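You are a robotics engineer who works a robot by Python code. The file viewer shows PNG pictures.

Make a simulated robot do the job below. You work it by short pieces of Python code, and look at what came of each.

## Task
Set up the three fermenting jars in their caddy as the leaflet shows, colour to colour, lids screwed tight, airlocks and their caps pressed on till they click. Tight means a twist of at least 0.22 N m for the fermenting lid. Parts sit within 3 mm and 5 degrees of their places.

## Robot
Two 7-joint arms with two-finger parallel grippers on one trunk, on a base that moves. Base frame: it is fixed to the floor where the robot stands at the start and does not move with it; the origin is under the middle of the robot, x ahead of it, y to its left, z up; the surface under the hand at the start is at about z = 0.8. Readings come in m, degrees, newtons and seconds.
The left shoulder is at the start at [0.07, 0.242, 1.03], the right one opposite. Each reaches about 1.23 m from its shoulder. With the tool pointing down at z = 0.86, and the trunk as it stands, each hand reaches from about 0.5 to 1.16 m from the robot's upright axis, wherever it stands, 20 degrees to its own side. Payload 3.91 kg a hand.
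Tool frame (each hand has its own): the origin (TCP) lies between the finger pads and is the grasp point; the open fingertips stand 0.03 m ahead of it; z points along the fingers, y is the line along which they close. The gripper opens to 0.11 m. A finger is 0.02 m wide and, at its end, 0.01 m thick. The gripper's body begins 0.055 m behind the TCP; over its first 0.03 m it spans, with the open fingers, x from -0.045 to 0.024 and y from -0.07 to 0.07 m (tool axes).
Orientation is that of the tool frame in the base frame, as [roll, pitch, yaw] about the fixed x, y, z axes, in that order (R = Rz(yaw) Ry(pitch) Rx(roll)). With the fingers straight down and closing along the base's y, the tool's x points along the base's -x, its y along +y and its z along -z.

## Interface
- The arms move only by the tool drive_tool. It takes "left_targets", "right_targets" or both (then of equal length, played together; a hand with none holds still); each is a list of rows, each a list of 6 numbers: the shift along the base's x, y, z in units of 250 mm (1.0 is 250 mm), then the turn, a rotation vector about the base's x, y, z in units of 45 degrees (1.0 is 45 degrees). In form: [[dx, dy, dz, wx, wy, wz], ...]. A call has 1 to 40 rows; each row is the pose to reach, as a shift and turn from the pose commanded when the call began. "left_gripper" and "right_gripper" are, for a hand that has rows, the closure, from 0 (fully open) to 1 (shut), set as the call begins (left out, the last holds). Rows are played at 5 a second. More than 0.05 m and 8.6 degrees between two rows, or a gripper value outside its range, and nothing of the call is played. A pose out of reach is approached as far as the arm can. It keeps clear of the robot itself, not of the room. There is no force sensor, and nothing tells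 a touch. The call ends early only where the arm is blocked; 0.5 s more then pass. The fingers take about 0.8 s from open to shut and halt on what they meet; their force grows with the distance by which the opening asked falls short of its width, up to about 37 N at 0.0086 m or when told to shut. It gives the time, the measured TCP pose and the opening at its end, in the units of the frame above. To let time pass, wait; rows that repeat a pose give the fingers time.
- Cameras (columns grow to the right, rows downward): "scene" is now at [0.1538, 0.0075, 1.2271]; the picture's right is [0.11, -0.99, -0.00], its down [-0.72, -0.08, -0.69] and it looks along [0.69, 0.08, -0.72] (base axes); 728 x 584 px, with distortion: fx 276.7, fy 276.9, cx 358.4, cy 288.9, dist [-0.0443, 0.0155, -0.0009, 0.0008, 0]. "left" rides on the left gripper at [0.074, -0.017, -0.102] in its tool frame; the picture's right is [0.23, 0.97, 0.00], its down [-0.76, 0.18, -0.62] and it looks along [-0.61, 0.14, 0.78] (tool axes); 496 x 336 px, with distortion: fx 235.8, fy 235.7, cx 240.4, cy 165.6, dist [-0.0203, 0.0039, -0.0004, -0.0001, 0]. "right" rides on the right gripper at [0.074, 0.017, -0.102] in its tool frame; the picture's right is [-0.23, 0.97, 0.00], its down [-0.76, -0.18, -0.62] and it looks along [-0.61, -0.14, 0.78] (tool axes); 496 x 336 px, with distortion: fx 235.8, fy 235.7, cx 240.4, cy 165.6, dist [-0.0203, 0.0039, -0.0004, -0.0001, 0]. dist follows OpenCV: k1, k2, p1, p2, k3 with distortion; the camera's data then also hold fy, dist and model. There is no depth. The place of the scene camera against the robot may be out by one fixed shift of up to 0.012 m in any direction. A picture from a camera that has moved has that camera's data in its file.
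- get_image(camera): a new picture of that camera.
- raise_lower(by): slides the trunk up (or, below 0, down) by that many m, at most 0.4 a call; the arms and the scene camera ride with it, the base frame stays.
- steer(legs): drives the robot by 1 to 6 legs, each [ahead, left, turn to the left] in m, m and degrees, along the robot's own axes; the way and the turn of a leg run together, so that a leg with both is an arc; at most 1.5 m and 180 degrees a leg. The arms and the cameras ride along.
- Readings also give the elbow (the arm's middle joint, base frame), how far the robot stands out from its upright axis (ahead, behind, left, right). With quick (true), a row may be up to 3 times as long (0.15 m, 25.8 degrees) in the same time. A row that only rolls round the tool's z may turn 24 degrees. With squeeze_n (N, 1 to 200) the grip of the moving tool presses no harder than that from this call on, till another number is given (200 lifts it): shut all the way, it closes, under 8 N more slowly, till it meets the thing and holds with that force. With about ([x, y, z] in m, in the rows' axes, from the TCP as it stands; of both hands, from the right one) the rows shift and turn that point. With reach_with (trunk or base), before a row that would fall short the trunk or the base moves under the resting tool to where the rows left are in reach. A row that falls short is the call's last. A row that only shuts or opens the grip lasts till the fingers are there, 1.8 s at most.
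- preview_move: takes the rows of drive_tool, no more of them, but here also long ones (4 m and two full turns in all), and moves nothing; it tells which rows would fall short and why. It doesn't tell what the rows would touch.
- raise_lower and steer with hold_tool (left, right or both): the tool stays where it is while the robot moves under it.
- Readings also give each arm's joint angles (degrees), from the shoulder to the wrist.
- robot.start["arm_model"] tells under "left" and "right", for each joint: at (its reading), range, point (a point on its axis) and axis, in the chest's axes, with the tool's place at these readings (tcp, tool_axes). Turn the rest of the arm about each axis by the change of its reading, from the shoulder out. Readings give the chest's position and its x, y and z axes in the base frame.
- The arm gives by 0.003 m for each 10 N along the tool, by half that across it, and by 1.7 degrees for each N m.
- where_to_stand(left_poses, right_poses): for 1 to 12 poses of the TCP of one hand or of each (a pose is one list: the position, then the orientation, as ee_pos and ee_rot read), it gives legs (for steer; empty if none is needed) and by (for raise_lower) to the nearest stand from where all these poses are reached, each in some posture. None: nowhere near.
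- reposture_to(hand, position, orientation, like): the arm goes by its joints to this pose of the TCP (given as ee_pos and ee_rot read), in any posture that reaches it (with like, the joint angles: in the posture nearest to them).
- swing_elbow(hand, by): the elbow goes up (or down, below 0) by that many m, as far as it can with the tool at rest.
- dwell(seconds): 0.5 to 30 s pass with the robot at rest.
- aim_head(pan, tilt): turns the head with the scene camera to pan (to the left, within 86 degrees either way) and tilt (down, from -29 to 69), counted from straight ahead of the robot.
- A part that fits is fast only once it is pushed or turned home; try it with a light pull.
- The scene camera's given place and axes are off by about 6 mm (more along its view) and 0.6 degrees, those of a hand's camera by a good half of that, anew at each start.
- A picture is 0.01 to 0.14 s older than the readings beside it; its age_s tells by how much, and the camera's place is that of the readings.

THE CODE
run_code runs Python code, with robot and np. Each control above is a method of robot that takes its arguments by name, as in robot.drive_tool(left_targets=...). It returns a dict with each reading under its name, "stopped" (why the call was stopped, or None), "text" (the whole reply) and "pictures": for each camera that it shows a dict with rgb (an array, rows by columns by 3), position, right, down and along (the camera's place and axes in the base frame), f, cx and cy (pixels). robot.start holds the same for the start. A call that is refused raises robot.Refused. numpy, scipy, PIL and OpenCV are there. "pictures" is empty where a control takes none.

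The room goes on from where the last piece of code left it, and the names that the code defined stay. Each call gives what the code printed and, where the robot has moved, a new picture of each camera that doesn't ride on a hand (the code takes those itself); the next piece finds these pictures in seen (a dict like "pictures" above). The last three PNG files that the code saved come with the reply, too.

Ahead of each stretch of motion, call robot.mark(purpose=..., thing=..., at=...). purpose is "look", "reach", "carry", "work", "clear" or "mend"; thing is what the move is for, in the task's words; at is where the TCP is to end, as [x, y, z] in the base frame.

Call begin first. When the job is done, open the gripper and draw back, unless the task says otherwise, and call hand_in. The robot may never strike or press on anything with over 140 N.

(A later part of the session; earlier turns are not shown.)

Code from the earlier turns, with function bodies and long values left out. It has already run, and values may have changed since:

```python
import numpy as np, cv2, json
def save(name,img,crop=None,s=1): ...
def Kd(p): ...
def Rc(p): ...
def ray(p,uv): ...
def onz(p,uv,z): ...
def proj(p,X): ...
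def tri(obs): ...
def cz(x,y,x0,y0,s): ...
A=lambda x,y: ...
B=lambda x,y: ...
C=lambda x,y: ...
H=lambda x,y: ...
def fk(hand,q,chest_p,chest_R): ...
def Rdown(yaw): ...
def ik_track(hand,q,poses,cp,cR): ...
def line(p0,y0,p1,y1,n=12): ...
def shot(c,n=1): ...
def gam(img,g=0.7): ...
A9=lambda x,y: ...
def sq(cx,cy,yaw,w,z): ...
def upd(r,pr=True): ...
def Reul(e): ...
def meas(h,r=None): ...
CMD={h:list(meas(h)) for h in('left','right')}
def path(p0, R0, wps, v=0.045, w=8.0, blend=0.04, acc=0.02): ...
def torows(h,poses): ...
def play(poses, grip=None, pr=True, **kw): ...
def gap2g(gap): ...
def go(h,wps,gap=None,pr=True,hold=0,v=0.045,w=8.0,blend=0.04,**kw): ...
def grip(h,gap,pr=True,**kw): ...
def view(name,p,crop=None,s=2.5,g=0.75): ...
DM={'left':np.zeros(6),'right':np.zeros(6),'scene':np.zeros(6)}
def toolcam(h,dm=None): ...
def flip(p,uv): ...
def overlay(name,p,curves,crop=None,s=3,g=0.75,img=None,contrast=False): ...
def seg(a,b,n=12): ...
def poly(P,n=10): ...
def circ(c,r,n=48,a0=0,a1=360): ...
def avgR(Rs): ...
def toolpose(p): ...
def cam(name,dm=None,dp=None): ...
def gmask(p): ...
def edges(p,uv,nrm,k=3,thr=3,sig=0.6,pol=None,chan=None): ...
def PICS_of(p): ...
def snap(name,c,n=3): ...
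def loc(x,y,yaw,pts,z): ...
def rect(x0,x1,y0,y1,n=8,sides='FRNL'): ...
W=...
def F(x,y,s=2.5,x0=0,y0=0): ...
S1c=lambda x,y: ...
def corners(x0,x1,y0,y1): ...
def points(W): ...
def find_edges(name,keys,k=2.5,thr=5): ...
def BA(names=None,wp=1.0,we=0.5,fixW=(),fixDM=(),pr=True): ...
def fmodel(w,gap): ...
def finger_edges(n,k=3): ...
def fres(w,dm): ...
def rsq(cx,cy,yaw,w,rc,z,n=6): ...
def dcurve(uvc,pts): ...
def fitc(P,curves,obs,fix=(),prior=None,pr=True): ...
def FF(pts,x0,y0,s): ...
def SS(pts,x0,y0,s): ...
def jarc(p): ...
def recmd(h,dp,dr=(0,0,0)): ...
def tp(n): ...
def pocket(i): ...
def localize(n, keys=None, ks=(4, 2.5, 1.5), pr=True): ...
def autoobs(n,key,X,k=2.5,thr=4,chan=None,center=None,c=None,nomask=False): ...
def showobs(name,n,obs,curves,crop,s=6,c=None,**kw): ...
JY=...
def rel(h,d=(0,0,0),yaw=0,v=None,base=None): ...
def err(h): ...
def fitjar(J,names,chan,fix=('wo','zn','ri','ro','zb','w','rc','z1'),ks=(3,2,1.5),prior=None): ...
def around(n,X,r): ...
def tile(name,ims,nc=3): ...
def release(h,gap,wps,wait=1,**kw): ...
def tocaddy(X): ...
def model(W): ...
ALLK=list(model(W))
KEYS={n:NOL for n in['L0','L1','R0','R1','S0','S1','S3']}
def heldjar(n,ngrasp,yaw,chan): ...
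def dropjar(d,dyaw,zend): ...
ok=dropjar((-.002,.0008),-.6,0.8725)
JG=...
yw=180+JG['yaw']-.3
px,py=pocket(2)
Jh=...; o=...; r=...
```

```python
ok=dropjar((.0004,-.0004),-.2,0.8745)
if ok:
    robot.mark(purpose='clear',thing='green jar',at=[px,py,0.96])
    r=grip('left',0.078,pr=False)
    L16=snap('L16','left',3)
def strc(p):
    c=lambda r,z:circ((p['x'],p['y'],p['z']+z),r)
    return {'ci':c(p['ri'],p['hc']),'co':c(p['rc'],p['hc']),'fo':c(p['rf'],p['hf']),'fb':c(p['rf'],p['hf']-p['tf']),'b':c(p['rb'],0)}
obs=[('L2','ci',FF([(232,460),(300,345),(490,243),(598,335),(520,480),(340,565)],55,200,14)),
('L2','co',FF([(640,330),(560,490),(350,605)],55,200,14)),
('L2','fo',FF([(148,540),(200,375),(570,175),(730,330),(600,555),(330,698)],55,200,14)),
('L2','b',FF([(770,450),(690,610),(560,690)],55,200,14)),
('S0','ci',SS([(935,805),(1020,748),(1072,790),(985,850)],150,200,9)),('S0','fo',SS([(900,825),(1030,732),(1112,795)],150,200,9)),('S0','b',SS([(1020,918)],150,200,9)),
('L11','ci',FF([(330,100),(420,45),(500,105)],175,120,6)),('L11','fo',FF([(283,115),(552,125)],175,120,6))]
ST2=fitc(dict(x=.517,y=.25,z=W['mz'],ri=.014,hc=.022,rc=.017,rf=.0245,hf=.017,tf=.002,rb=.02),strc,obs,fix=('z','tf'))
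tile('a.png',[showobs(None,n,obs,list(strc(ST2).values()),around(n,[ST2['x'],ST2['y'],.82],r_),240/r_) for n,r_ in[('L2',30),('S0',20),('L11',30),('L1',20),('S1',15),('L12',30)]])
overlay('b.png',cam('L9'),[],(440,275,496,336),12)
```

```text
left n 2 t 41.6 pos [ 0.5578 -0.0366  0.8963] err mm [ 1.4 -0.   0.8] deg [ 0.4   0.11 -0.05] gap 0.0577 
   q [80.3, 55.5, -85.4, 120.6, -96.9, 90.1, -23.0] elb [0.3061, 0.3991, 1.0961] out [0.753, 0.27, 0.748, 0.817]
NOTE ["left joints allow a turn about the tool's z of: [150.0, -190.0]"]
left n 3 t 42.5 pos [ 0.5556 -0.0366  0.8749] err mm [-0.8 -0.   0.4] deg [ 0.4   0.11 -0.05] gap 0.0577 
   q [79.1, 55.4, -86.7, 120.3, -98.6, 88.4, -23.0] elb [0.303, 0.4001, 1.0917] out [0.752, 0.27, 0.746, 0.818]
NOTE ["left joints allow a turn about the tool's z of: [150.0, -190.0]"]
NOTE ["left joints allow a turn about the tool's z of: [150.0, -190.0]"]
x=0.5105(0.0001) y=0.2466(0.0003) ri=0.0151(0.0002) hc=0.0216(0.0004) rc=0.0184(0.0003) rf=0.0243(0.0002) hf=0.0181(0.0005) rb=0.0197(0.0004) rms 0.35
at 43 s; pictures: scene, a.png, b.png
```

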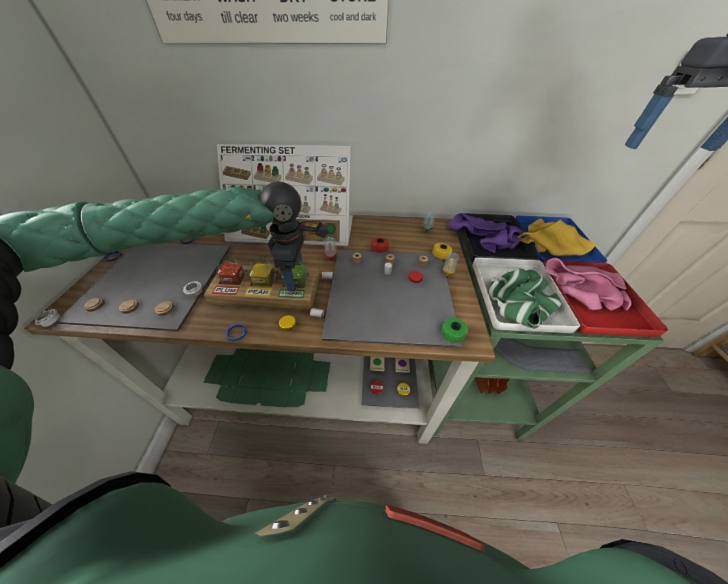

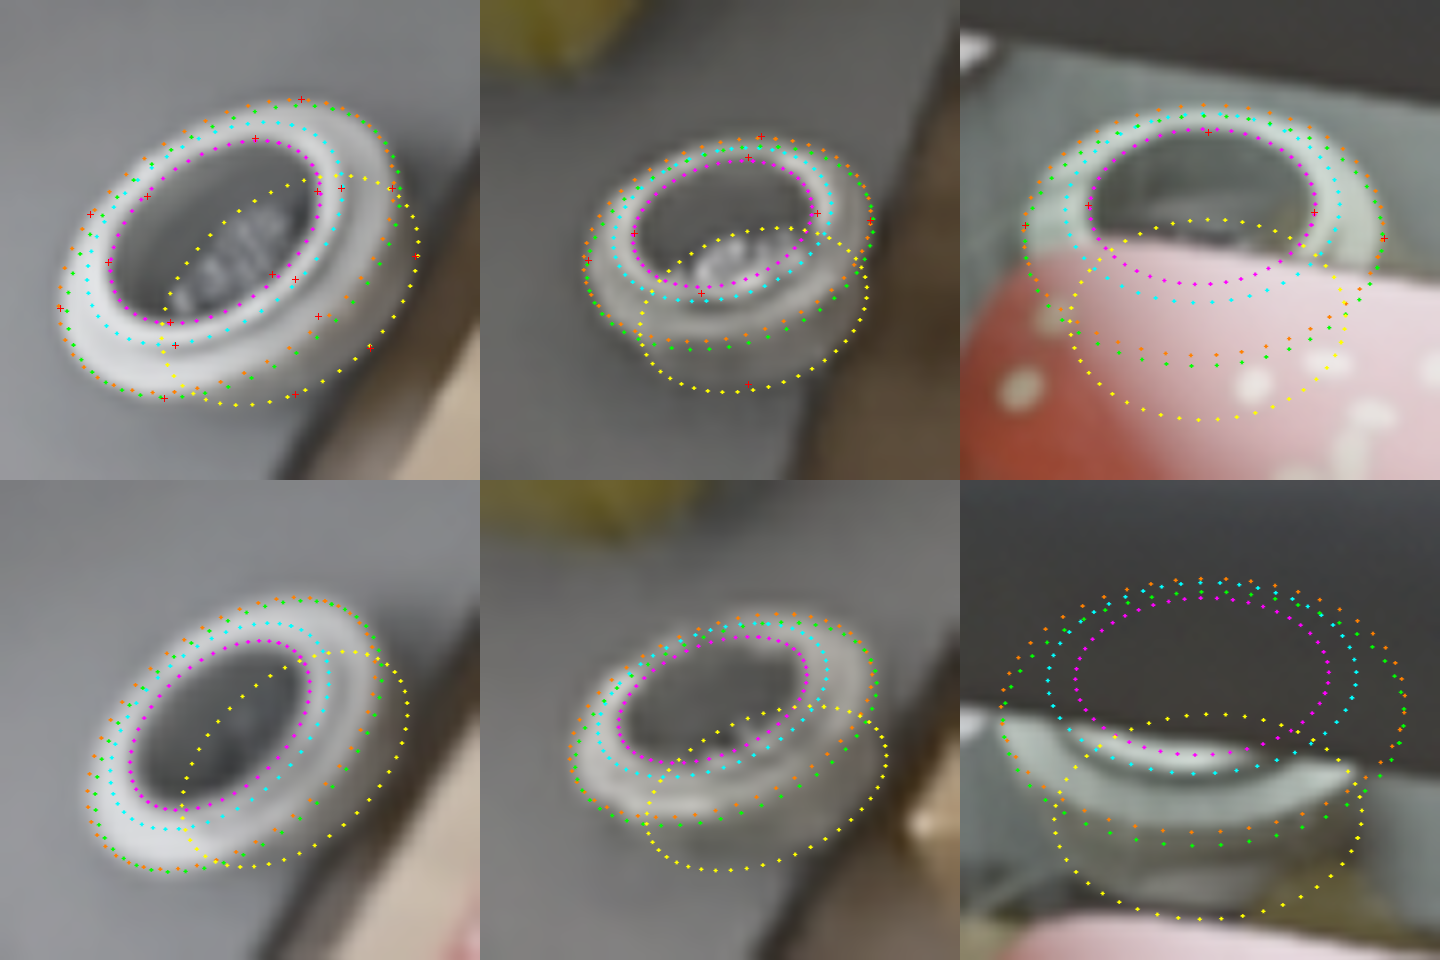

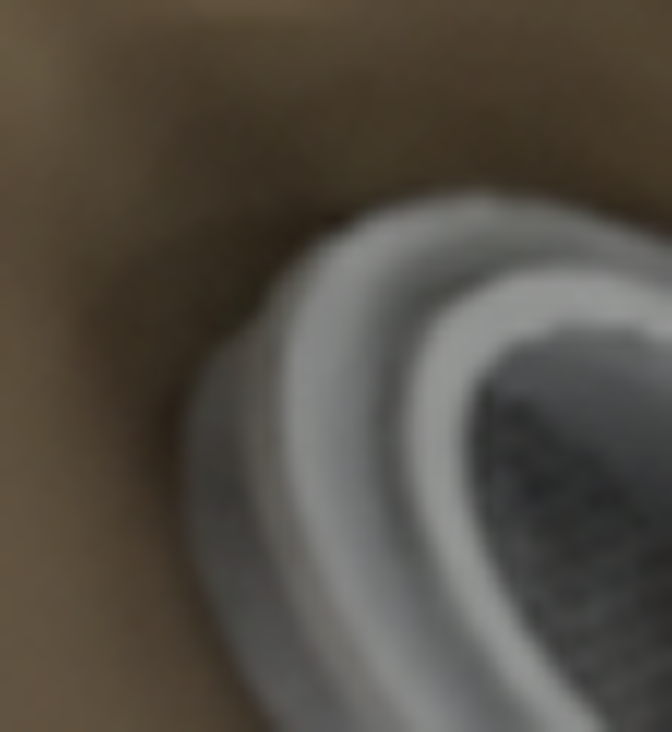

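```python
robot.mark(purpose='reach',thing='strainer',at=[ST2['x'],ST2['y'],0.849])
p=CMD['left'][0]
r=go('left',[((p[0],p[1],0.96),None),((ST2['x'],ST2['y']+0.0,0.96),Rdown(245)),((ST2['x'],ST2['y'],0.885),None)],blend=0.03)
L17=snap('L17','left',4); KEYS['L17']=['mR','mN','cL','cN','l0L','i0L','l0N','i0N','l0F','i0F']; localize('L17',KEYS['L17'])
overlay('a.png',cam('L17'),[model(W)[k] for k in KEYS['L17']],None,2.5)
overlay('b.png',cam('L17'),list(strc(ST2).values())[:3]+[strc(ST2)['b']],around('L17',[ST2['x'],ST2['y'],.82],50),10)
```

```text
left n 12 t 46.7 pos [0.5105 0.247  0.8859] err mm [0.  0.4 0.9] deg [ 0.13  0.05 -0.1 ] gap 0.0779 
   q [79.2, 82.3, -86.4, 117.9, -95.0, 84.2, -79.2] elb [0.081, 0.5071, 1.133] out [0.753, 0.27, 0.857, 0.815]
NOTE ["left joints allow a turn about the tool's z of: [90.0, -250.0]"]
L17 edges 39 rms 0.21 dp [ 0.78 -0.87  0.53] [ 0.02 -0.03 -0.01] tool (array([0.5114, 0.2459, 0.8863]), array([ 179.962 ,    0.1023, -115.1373]))
at 47 s; pictures: scene, a.png, b.png
```

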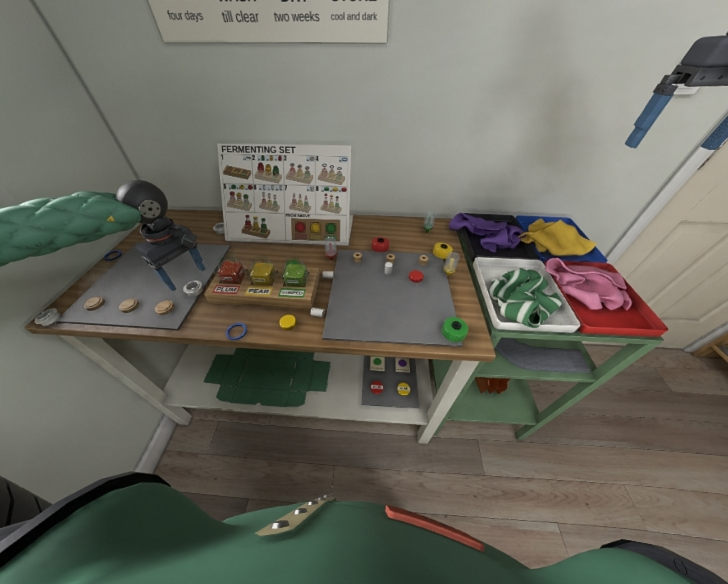

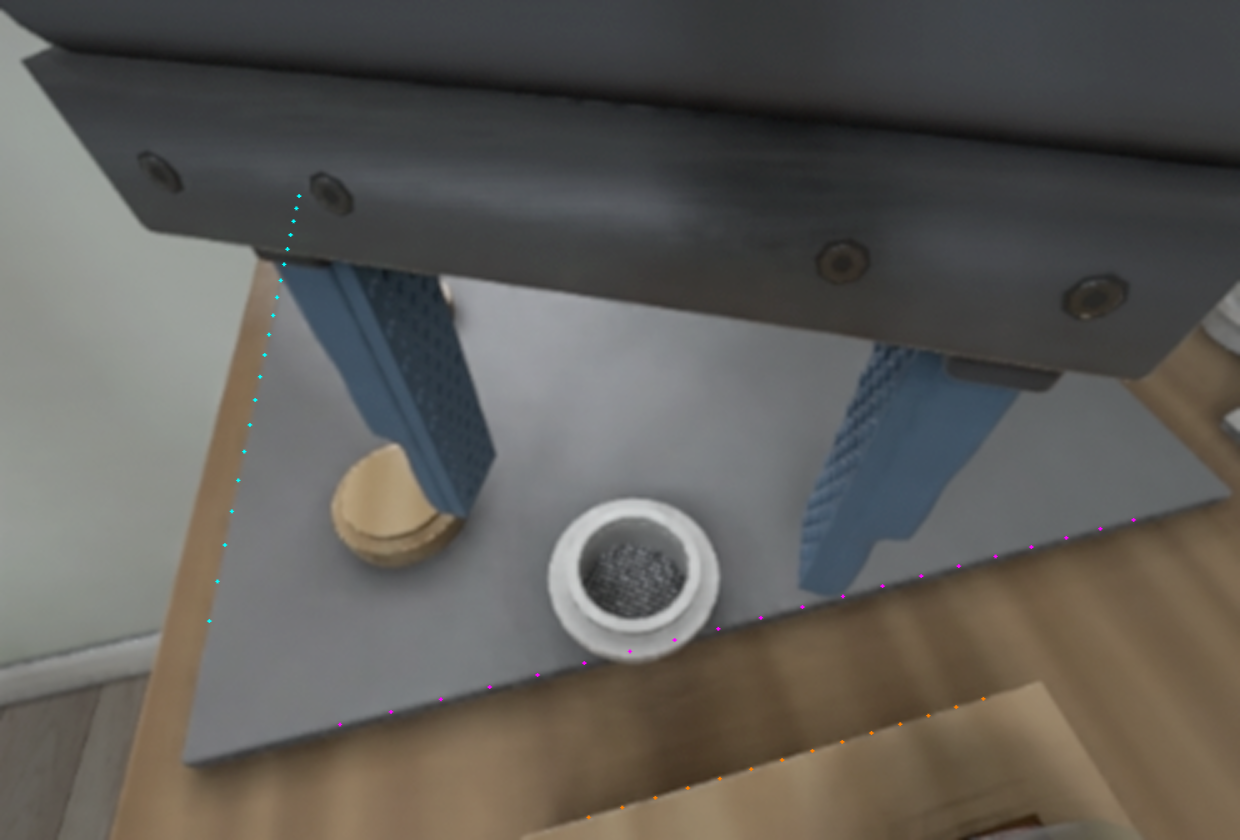

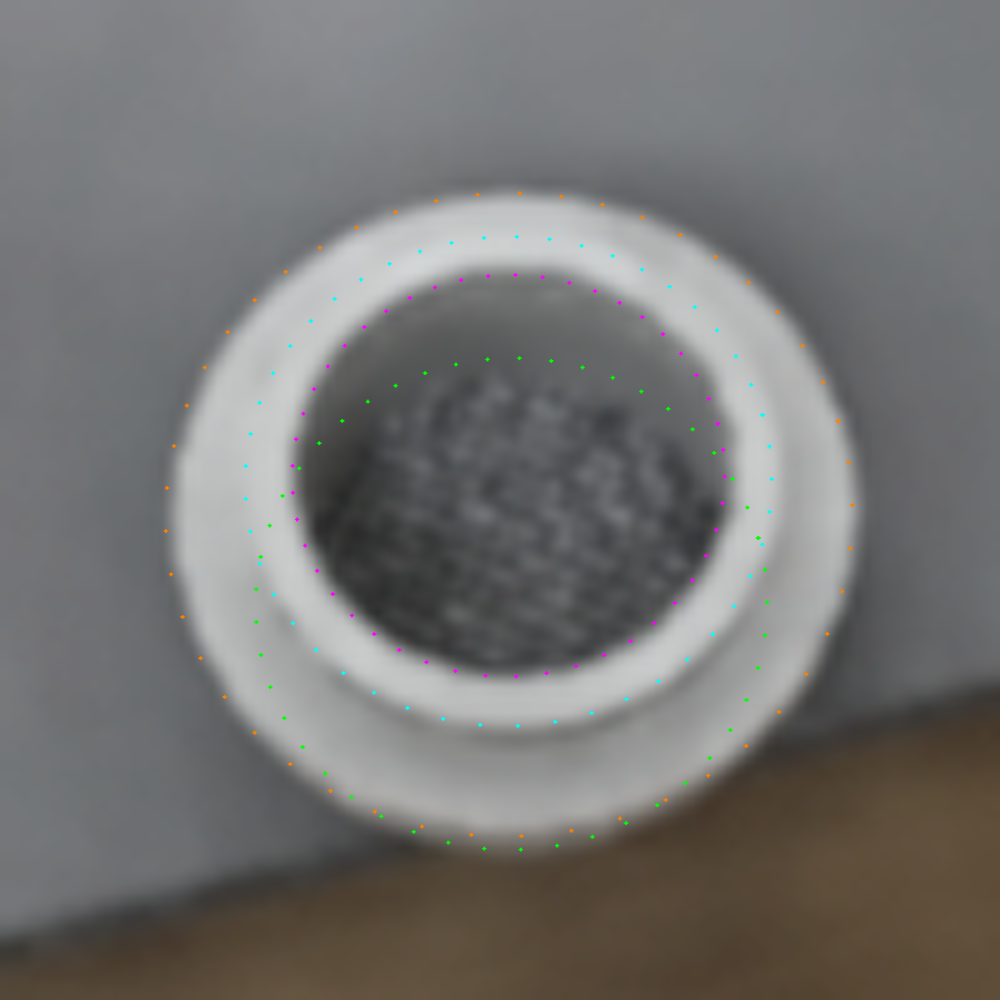

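```python
KEYS.update(L13=['mF','mL','mN'],L12=['cF','cN','l0R','i0R','l0N','i0N','l1L','i1L','l1N','i1N'],L16=['cF','cN','cR','l2R','i2R','l2N','i2N'],L8=[k for k in ALLK if not k.startswith('p1') and k!='mR'])
for n in('L12','L16','L8'): localize(n,KEYS[n])
finger_edges('L17',2); finger_edges('L13',2)
for it in range(2):
    for n in KEYS: find_edges(n,KEYS[n],k=1.5)
    s=BA(pr=it==1)
CH={0:[.8,-.2,-.2],1:[.5,.5,-.7],2:[.3,.8,-.4]}
NECK={}
for i,n in((0,'L12'),(1,'L8'),(2,'L16')):
    Jh=dict(JY,x=pocket(i)[0],y=pocket(i)[1],yaw=2.3,z1=W['cz']+0.0315)
    for k in(3,2,1.5):
        o=[autoobs(n,'top',jarc(Jh)['top'],k,2,CH[i],nomask=True)]
        Jh=fitc(Jh,jarc,o,fix=('wo','zn','ri','ro','zb','w','rc'),prior={'z1':(W['cz']+.0315,.001)},pr=k==1.5)
    NECK[i]=np.array([Jh['x'],Jh['y']]); print('   vs pocket',(NECK[i]-pocket(i))*1e3)
def fitstr(S_,names,fix=('z','tf','ri','hc','rc','rf','hf','rb'),ks=(3,2,1.5),prior=None):
    for k in ks:
        ob=[]
        for n in names: ob+=[autoobs(n,'ci',strc(S_)['ci'],k,4,[-.58]*3),autoobs(n,'fo',strc(S_)['fo'],k,4,[.58]*3)]
        ob=[o for o in ob if len(o[2])]; S_=fitc(S_,strc,ob,fix=fix,pr=k==ks[-1],prior=prior)
    return S_
ST2['z']=W['mz']; ST2=fitstr(ST2,['L17','L2','S0'],fix=('z','tf','rc','rb'))
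print(tp('L17'),CMD['left'][0])
```

```text
L12 edges 33 rms 0.25 dp [ 1.   -0.16 -0.63] [ 0.01 -0.01  0.02] tool (array([0.5492, 0.14  , 0.8721]), array([179.9544,   0.1707, -88.3081]))
L16 edges 27 rms 0.23 dp [ 0.56 -0.3  -0.59] [ 0.   -0.01  0.02] tool (array([ 0.5564, -0.037 ,  0.8745]), array([179.891 ,   0.4388, -87.9338]))
L8 edges 148 rms 0.23 dp [ 0.88 -0.02 -0.52] [ 0.04 -0.08 -0.04] tool (array([0.5538, 0.0519, 0.8737]), array([ 179.8834,    0.1976, -177.0117]))
cost 270.2 n 2951
{'cx': 0.5526, 'cy': 0.0519, 'cyaw': 2.3507, 'cz': 0.8389, 'pw': 0.0603, 'pitch': 0.0881, 'cf': 0.0482, 'cn': -0.0718, 'cl': 0.1401, 'lx0': -0.0667, 'lx1': -0.0368, 'lw': 0.033, 'mx': 0.7223, 'my': 0.2392, 'myaw': 2.34, 'mz': 0.807, 'ml': 0.3385, 'mw': 0.3286, 'nx': 0.7369, 'ny': -0.1209, 'nyaw': 2.3223, 'nl': 0.339, 'nw': 0.3291, 'tabFL_x': 0.9371, 'tabFL_y': 0.6559, 'tabFL_z': 0.795, 'st1_x': 0.6917, 'st1_y': -0.1885, 'st1_z': 0.8247, 'st2_x': 0.6945, 'st2_y': -0.2875, 'st2_z': 0.8269, 'st3_x': 0.6987, 'st3_y': -0.3876, 'st3_z': 0.8273, 'lidR_x': 0.7687, 'lidR_y': -0.2538, 'lidR_z': 0.8314, 'lidY_x': 0.7582, 'lidY_y': -0.4528, 'lidY_z': 0.8314, 'ring1_x': 0.7517, 'ring1_y': 0.4093, 'ring1_z': 0.8016, 'ring2_x': 0.6369, 'ring2_y': 0.6061, 'ring2_z': 0.8035, 'fe': 0.0006, 'fw': 0.0091, 'fz': 0.0297, 'fa': -0.0039, 'li0': -0.0611, 'li1': -0.0426, 'liw': 0.0299}
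left [-3.79 -0.58  7.05] [-0.21 -0.16 -0.24] sd [0.26 0.14 0.63] [0.03 0.05 0.05]
right [ 3.33 -3.15  3.9 ] [-0.5 -0.2  0. ] sd [0.37 0.31 0.66] [0.08 0.12 0.1 ]
scene [  1.77   6.45 -15.76] [0.24 0.38 0.13] sd [0.83 1.   0.83] [0.09 0.08 0.08]
   L0 [-0.2  0.3 -0. ] [-0.01  0.04 -0.02];   L1 [-0.6 -0.3  0.1] [-0.02  0.03  0.  ];   L11 [-0.3 -0.2  0.2] [-0.    0.02  0.01];   L12 [ 0.5  0.2 -0.3] [ 0.01 -0.01  0.01];   L13 [ 0.   0.1 -0.3] [ 0.01  0.02 -0.01];   L15 [ 0.3 -0.1 -0. ] [-0.   -0.01  0.01];   L16 [ 0.1  0.  -0.3] [ 0.   -0.01  0.01];   L17 [-0.  -0.5  0.3] [ 0.01 -0.    0.01];   L2 [-0.5  0.2  0.9] [-0.01  0.01 -0.  ];   L3 [-0.1 -0.3  0.1] [ 0.03  0.01 -0.02];   L4 [ 0.  -0.3 -0.2] [-0.03  0.01  0.  ];   L6 [-0.1  0.7 -0.5] [ 0.02  0.   -0.01];   L7 [ 0.4 -0.1  0.4] [ 0.   -0.04  0.02];   L8 [ 0.7  0.  -0.3] [ 0.03 -0.06 -0.04];   L9 [-0.3  0.1 -0. ] [0.   0.03 0.01];   R0 [0.1 0.1 0. ] [ 0.01 -0.02 -0.02];   R1 [-0.   0.2  0.1] [ 0.05 -0.    0.  ];   S0 [0.1 0.3 0.1] [ 0.    0.02 -0.02];   S1 [-0.2 -0.1 -0. ] [-0.01 -0.02  0.01];   S3 [-0.1 -0.2 -0. ] [ 0.   -0.01  0.  ];
x=0.5483(0.0001) y=0.1408(0.0002) yaw=2.3631(0.4403) z1=0.8682(0.0003) rms 0.60
   vs pocket [-0.7421  0.8145]
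x=0.5527(0.0002) y=0.0523(0.0001) yaw=1.4998(0.3354) z1=0.8683(0.0002) rms 0.51
   vs pocket [0.0894 0.418 ]
x=0.5553(0.0001) y=-0.0361(0.0002) yaw=2.3975(0.4292) z1=0.8688(0.0003) rms 0.54
   vs pocket [-0.9391  0.14  ]
x=0.5098(0.0000) y=0.2464(0.0001) ri=0.0152(0.0000) hc=0.0220(0.0001) rf=0.0241(0.0000) hf=0.0176(0.0001) rms 0.26
(array([0.5106, 0.2462, 0.8861]), array([ 179.9395,    0.0763, -115.1207])) [0.5105 0.2466 0.885 ]
at 47 s; pictures: none, as the robot has not moved
```

```python
r=go('left',[((ST2['x'],ST2['y']+.0003,0.8485),None,0.025)],gap=0.064,pr=False)
L18=snap('L18','left',2)
r=grip('left',0)
L19=snap('L19','left',3)
for n in('L18','L19'): localize(n,['mR','mN','cL'])
a=overlay(None,cam('L18'),list(strc(ST2).values())[:3],(170,140,330,290),4.5);b=overlay(None,cam('L19'),list(strc(ST2).values())[:3],(170,140,330,290),4.5)
tile('a.png',[a,b])
if 0.044<r['left_finger_gap']<0.051:
    robot.mark(purpose='carry',thing='strainer',at=[NECK[0][0],NECK[0][1],0.929])
    r=go('left',[((ST2['x'],ST2['y'],0.962),None),((NECK[0][0],NECK[0][1],0.962),Rdown(215)),((NECK[0][0],NECK[0][1],0.9455),None)],blend=0.025)
    L20=snap('L20','left',4); view('b.png',L20)
```

```text
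NOTE ["left joints allow a turn about the tool's z of: [90.0, -250.0]"]
left n 1 t 49.0 pos [0.51   0.2473 0.8479] err mm [ 0.2  0.6 -0.6] deg [ 0.05 -0.13 -0.1 ] gap 0.0457 
   q [76.3, 81.9, -87.4, 117.3, -97.2, 80.8, -79.0] elb [0.081, 0.5077, 1.1257] out [0.753, 0.27, 0.856, 0.815]
NOTE ["left joints allow a turn about the tool's z of: [90.0, -250.0]"]
L18 edges 40 rms 0.18 dp [ 0.65 -0.05  0.08] [-0.   -0.01 -0.04] tool (array([0.5101, 0.246 , 0.849 ]), array([ 179.8753,    0.0559, -115.1346]))
L19 edges 41 rms 0.18 dp [-0.14  0.12  0.57] [ 0.02  0.03 -0.03] tool (array([0.5097, 0.2464, 0.8497]), array([-179.895 ,    0.0969, -115.1256]))
left n 9 t 51.2 pos [0.5482 0.1414 0.9454] err mm [-0.1  0.6 -0.1] deg [ 0.2  -0.11  0.1 ] gap 0.0457 
   q [81.4, 72.1, -81.5, 119.0, -92.6, 91.3, -98.1] elb [0.1727, 0.4779, 1.1295] out [0.752, 0.27, 0.832, 0.816]
NOTE ["left joints allow a turn about the tool's z of: [70.0, -270.0]"]
at 51 s; pictures: scene, a.png, b.png
```

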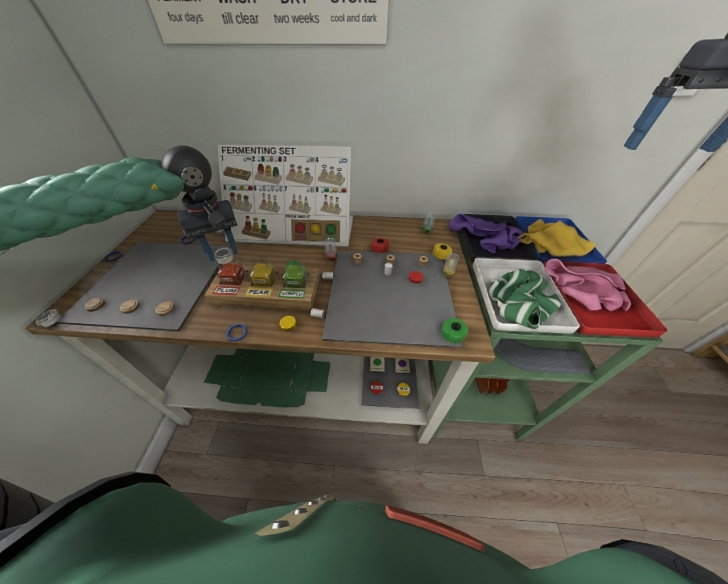

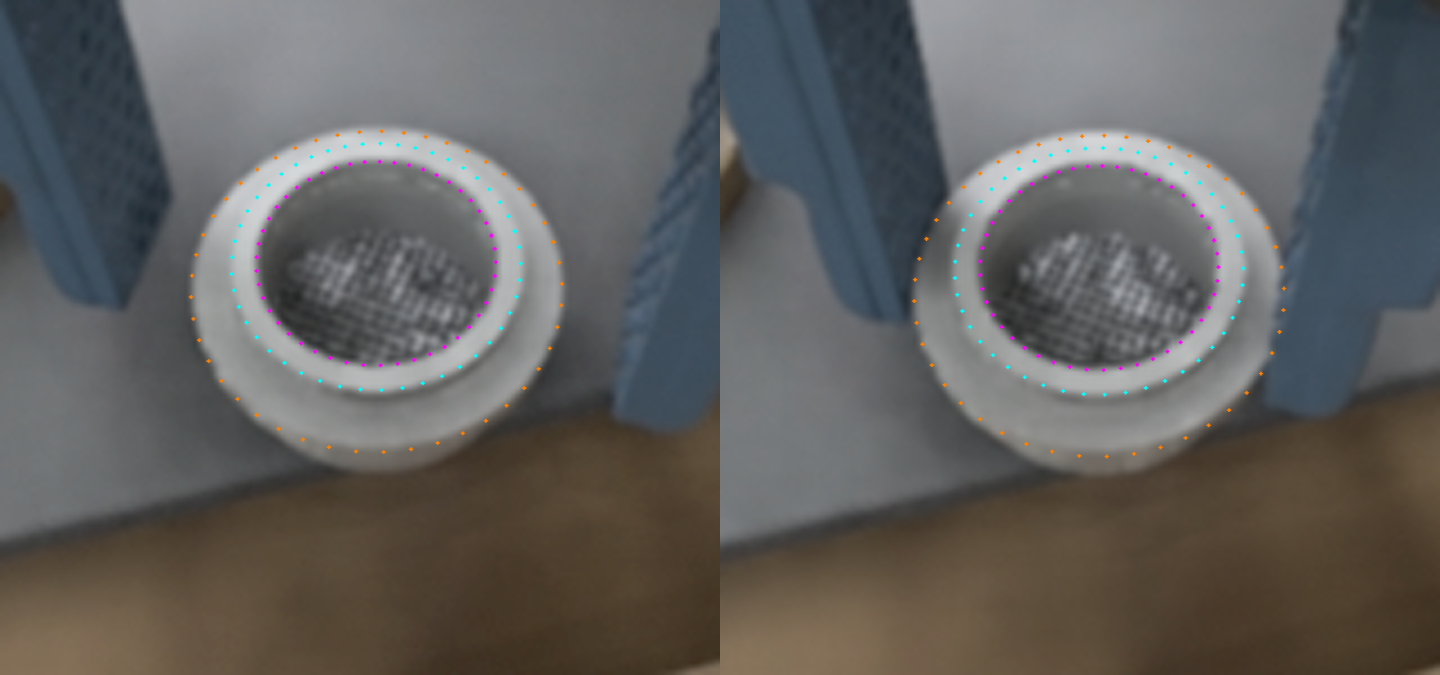

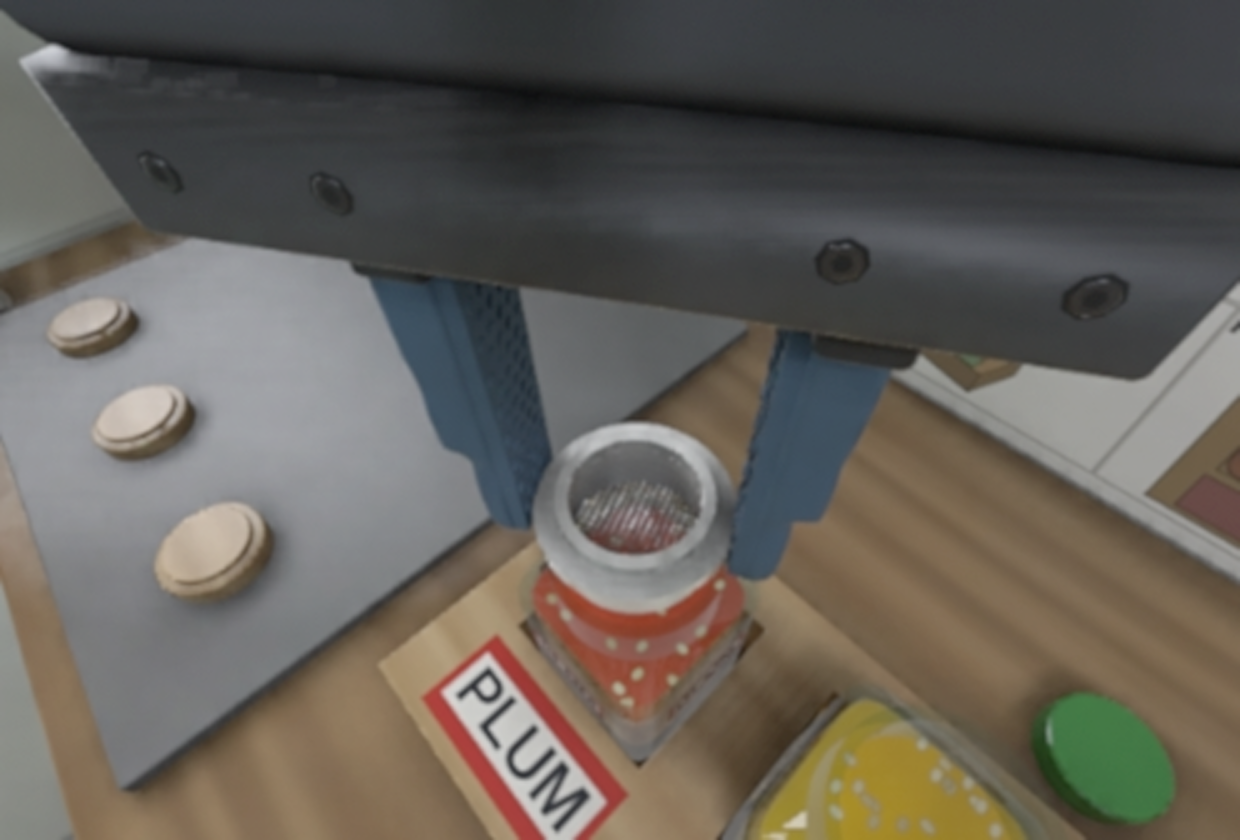

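```python
KEYS['L20']=['mR','mN','cL','cN','cF']+[a+'0'+b for a in 'li' for b in 'FRNL']; localize('L20',KEYS['L20'])
t,R=cam('L20')['tool']
Sh=dict(ST2,x=t[0],y=t[1],z=t[2]-0.042)
for k in(2,1.5):
    ob=[autoobs('L20','ci',strc(Sh)['ci'],k,4,[-.58]*3,nomask=True)]; Sh=fitc(Sh,strc,ob,fix=('tf','ri','hc','rc','rf','hf','rb'),prior={'z':(t[2]-.0421,.0003)})
print(NECK[0])
NZ=0.8972
nk=[circ((*NECK[0],NZ),.0212),circ((*NECK[0],NZ),.0245),circ((*NECK[0],NZ-.015),.0245)]
a=overlay(None,cam('L20'),nk+[strc(Sh)['b']],(195,160,315,310),6); b=overlay(None,cam('L20'),[],(195,160,315,310),6,contrast=True)
tile('a.png',[a,b])
```

```text
L20 edges 80 rms 0.29 dp [-0.13 -0.49 -0.17] [0.03 0.08 0.01] tool (array([0.5481, 0.1405, 0.9456]), array([ 179.8228,    0.044 , -144.8617]))
x=0.5479(0.0001) y=0.1405(0.0001) z=0.9037(0.0001) rms 0.30
x=0.5479(0.0001) y=0.1405(0.0001) z=0.9037(0.0001) rms 0.29
[0.5483 0.1408]
at 51 s; pictures: a.png
```

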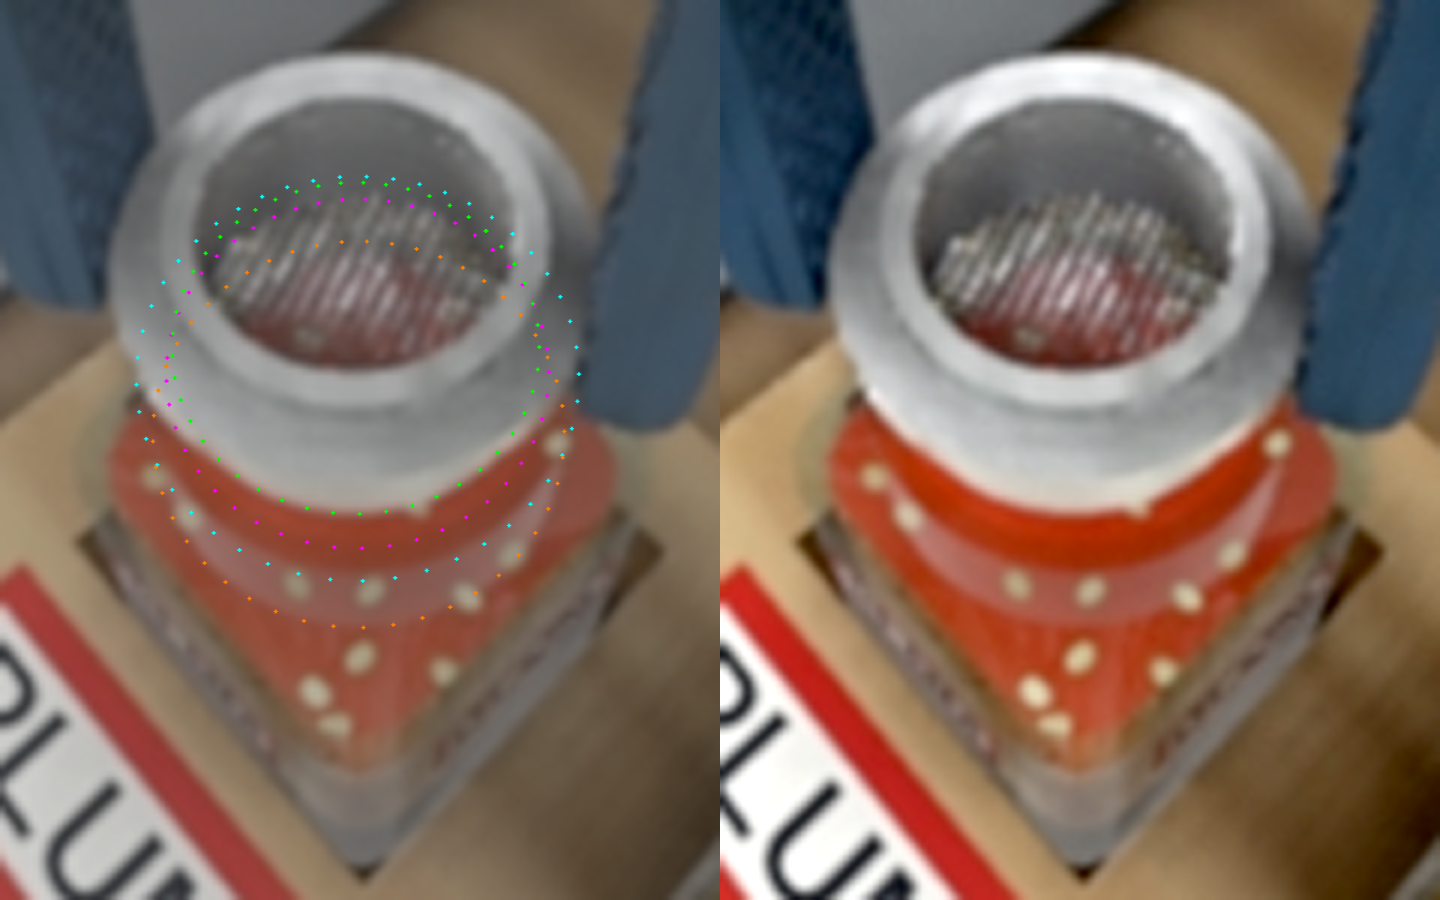

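```python
r=go('left',[rel('left',(.0004,.0003,-.004),0,.008),rel('left',(.0004,.0003,-.018),0,.008)])
L21=snap('L21','left',2)
if err('left')[2]<2:
    robot.mark(purpose='clear',thing='strainer',at=[NECK[0][0],NECK[0][1],0.96])
    r=grip('left',0.062,pr=False)
L22=snap('L22','left',3)
tile('a.png',[overlay(None,cam(n),[],(175,150,335,310),4.5) for n in('L21','L22')])
overlay('b.png',cam('S0'),[],(255,95,475,250),5.5)
overlay('c.png',cam('R0'),[],(0,150,140,300),6)
```

```text
left n 3 t 52.1 pos [0.5491 0.1404 0.9302] err mm [ 0.4 -0.7  2.7] deg [ 0.2  -0.11  0.1 ] gap 0.0457 
   q [80.1, 72.0, -81.9, 118.8, -93.7, 90.1, -98.1] elb [0.1717, 0.4772, 1.1248] out [0.752, 0.27, 0.832, 0.817]
NOTE ["left joints allow a turn about the tool's z of: [70.0, -270.0]"]
at 52 s; pictures: scene, a.png, b.png, c.png
```

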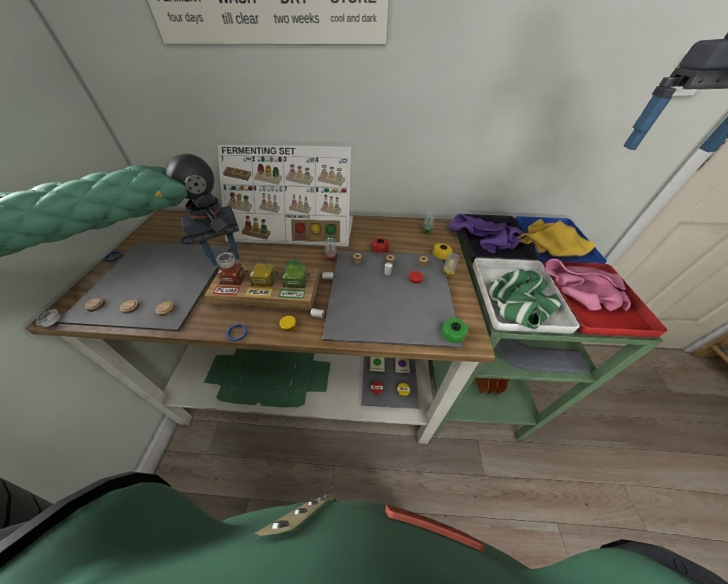

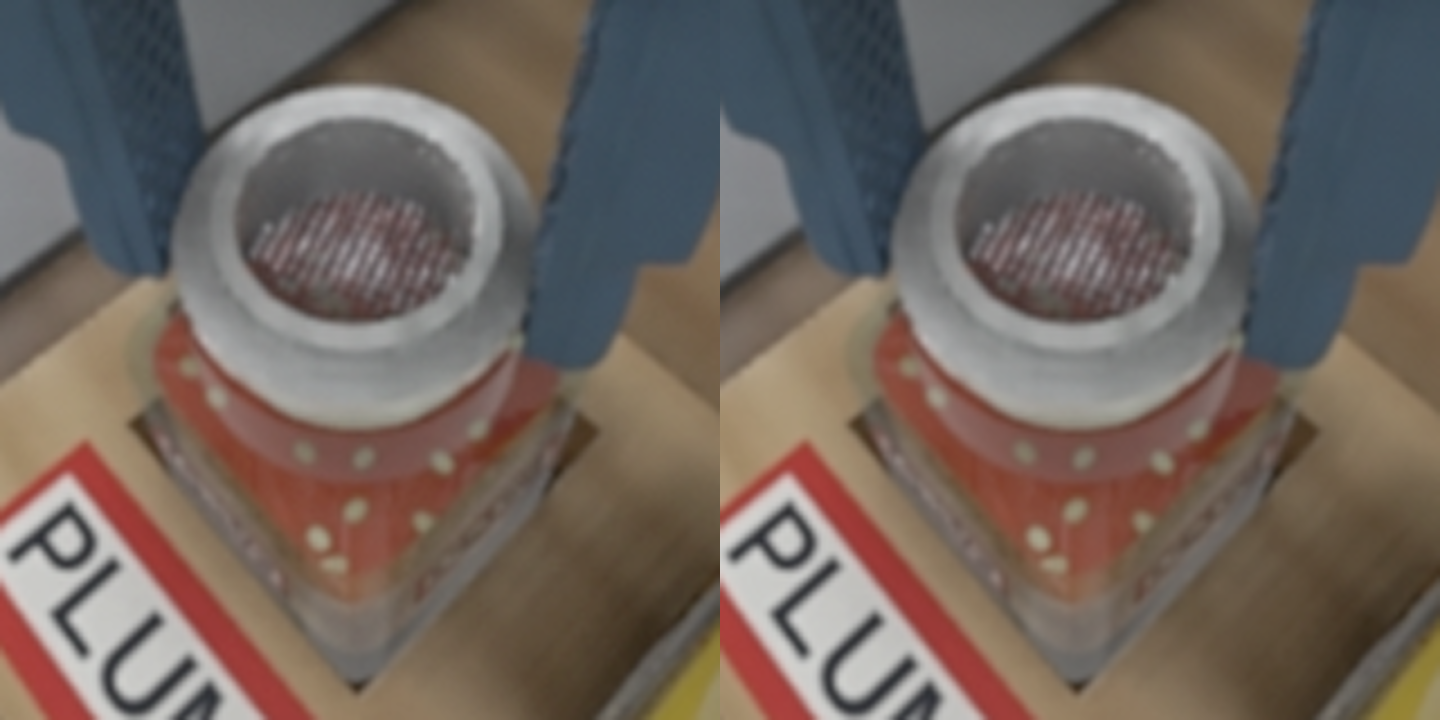

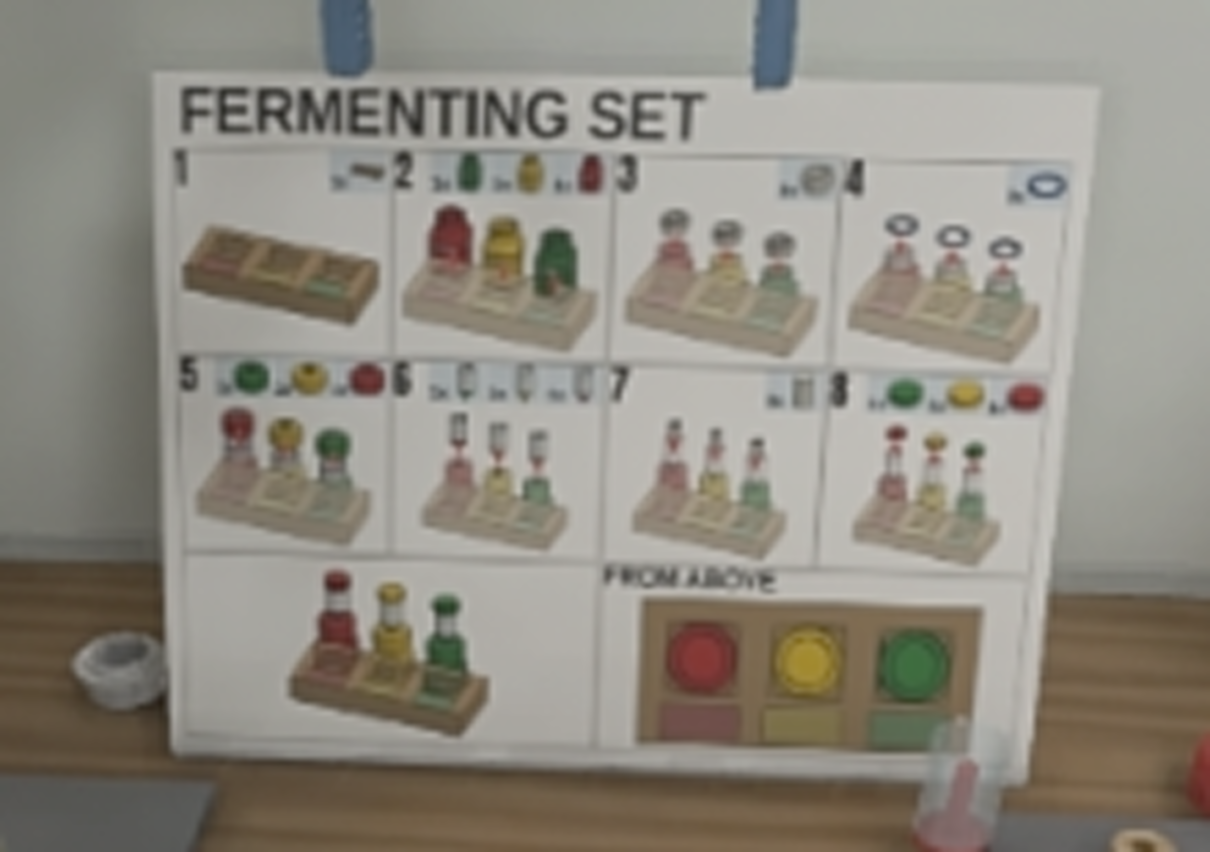

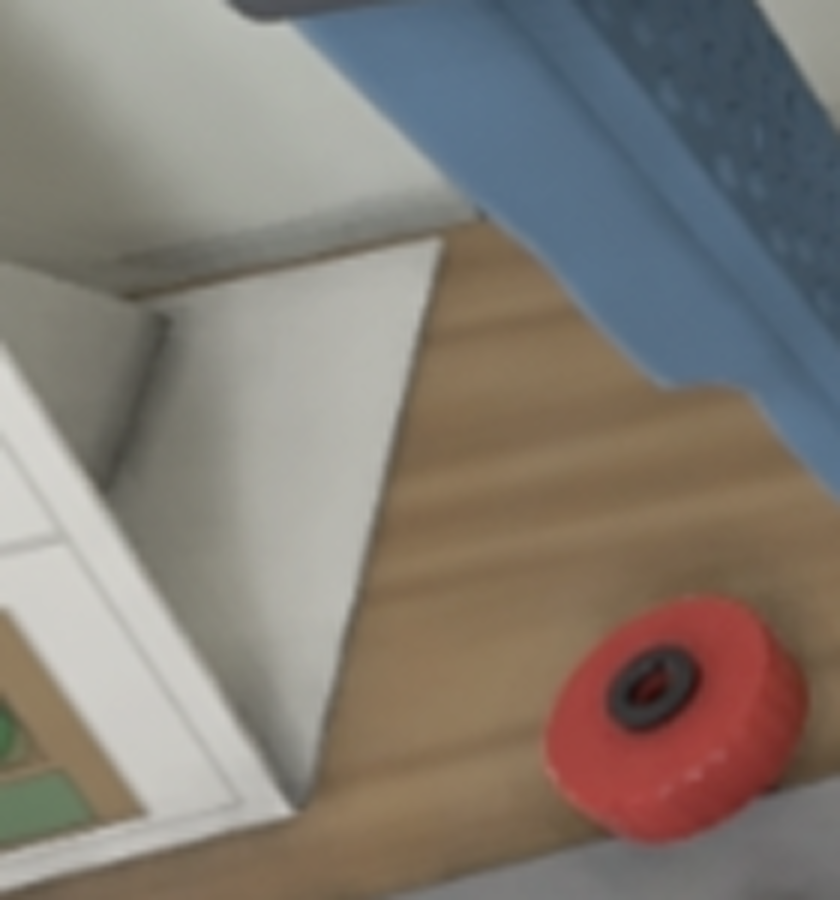

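```python
localize('L21',KEYS['L20'])
robot.mark(purpose='clear',thing='strainer',at=[NECK[0][0],NECK[0][1],0.96])
r=grip('left',0.062)
L22=snap('L22','left',3); localize('L22',KEYS['L20'])
Sh=fitstr(dict(ST2,x=NECK[0][0],y=NECK[0][1],z=0.885),['L22'],fix=('tf','ri','hc','rc','rf','hf','rb'),ks=(5,3,2,1.5))
tile('a.png',[overlay(None,cam(n),list(strc(Sh).values())[:3],(175,150,335,310),4.5) for n in('L21','L22')])
Bq=lambda x,y:cz(x,y,255,95,5.5)
print('leaf TL',tri([(cam('S0'),Bq(152,72)),(cam('S1'),S1c(830,64))]))
print('leaf BL',tri([(cam('S0'),Bq(172,754)),(cam('S1'),S1c(870,551)),(cam('L3'),F(762,391)),(cam('L2'),F(410,299))]))
print('leaf BR',tri([(cam('S0'),Bq(1027,785)),(cam('R0'),F(298,815,6,0,150))]), 'base rear',onz(cam('R0'),F(442,238,6,0,150),.803))
print('w1',tri([(cam('S0'),Bq(122,655)),(cam('L9'),F(1240,790))]),onz(cam('S0'),Bq(122,655),.823))
```

```text
L21 edges 70 rms 0.2 dp [-0.29 -0.26 -0.35] [0.01 0.05 0.02] tool (array([0.5488, 0.1405, 0.9305]), array([ 179.8984,    0.0881, -144.863 ]))
left n 1 t 53.7 pos [0.5493 0.1408 0.9276] err mm [ 0.6 -0.3  0.1] deg [ 0.2  -0.11  0.1 ] gap 0.0618 
   q [80.0, 72.1, -82.0, 118.8, -93.9, 89.8, -98.2] elb [0.1702, 0.4779, 1.1247] out [0.752, 0.27, 0.832, 0.817]
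NOTE ["left joints allow a turn about the tool's z of: [70.0, -270.0]"]
L22 edges 74 rms 0.22 dp [-0.49  0.07  0.16] [-0.02  0.05  0.04] tool (array([0.5488, 0.1411, 0.9276]), array([ 179.8694,    0.1188, -144.8678]))
x=0.5484(0.0001) y=0.1403(0.0001) z=0.8861(0.0002) rms 0.36
leaf TL (array([0.9028, 0.2762, 1.0628]), [array([-0., -0.]), array([0., 0.])])
leaf BL (array([0.749 , 0.2692, 0.8038]), [array([-0. , -0.4]), array([0.3, 0.1]), array([ 0.3, -0.8]), array([0.3, 0.2])])
leaf BR (array([ 0.7675, -0.1499,  0.8026]), [array([-0. , -0.1]), array([-0.1, -0.1])]) base rear [ 0.9584 -0.1433  0.803 ]
w1 (array([0.8179, 0.3149, 0.8143]), [array([-0.,  0.]), array([-0.2, -0. ])]) [0.804  0.3085 0.823 ]
at 54 s; pictures: scene, a.png
```

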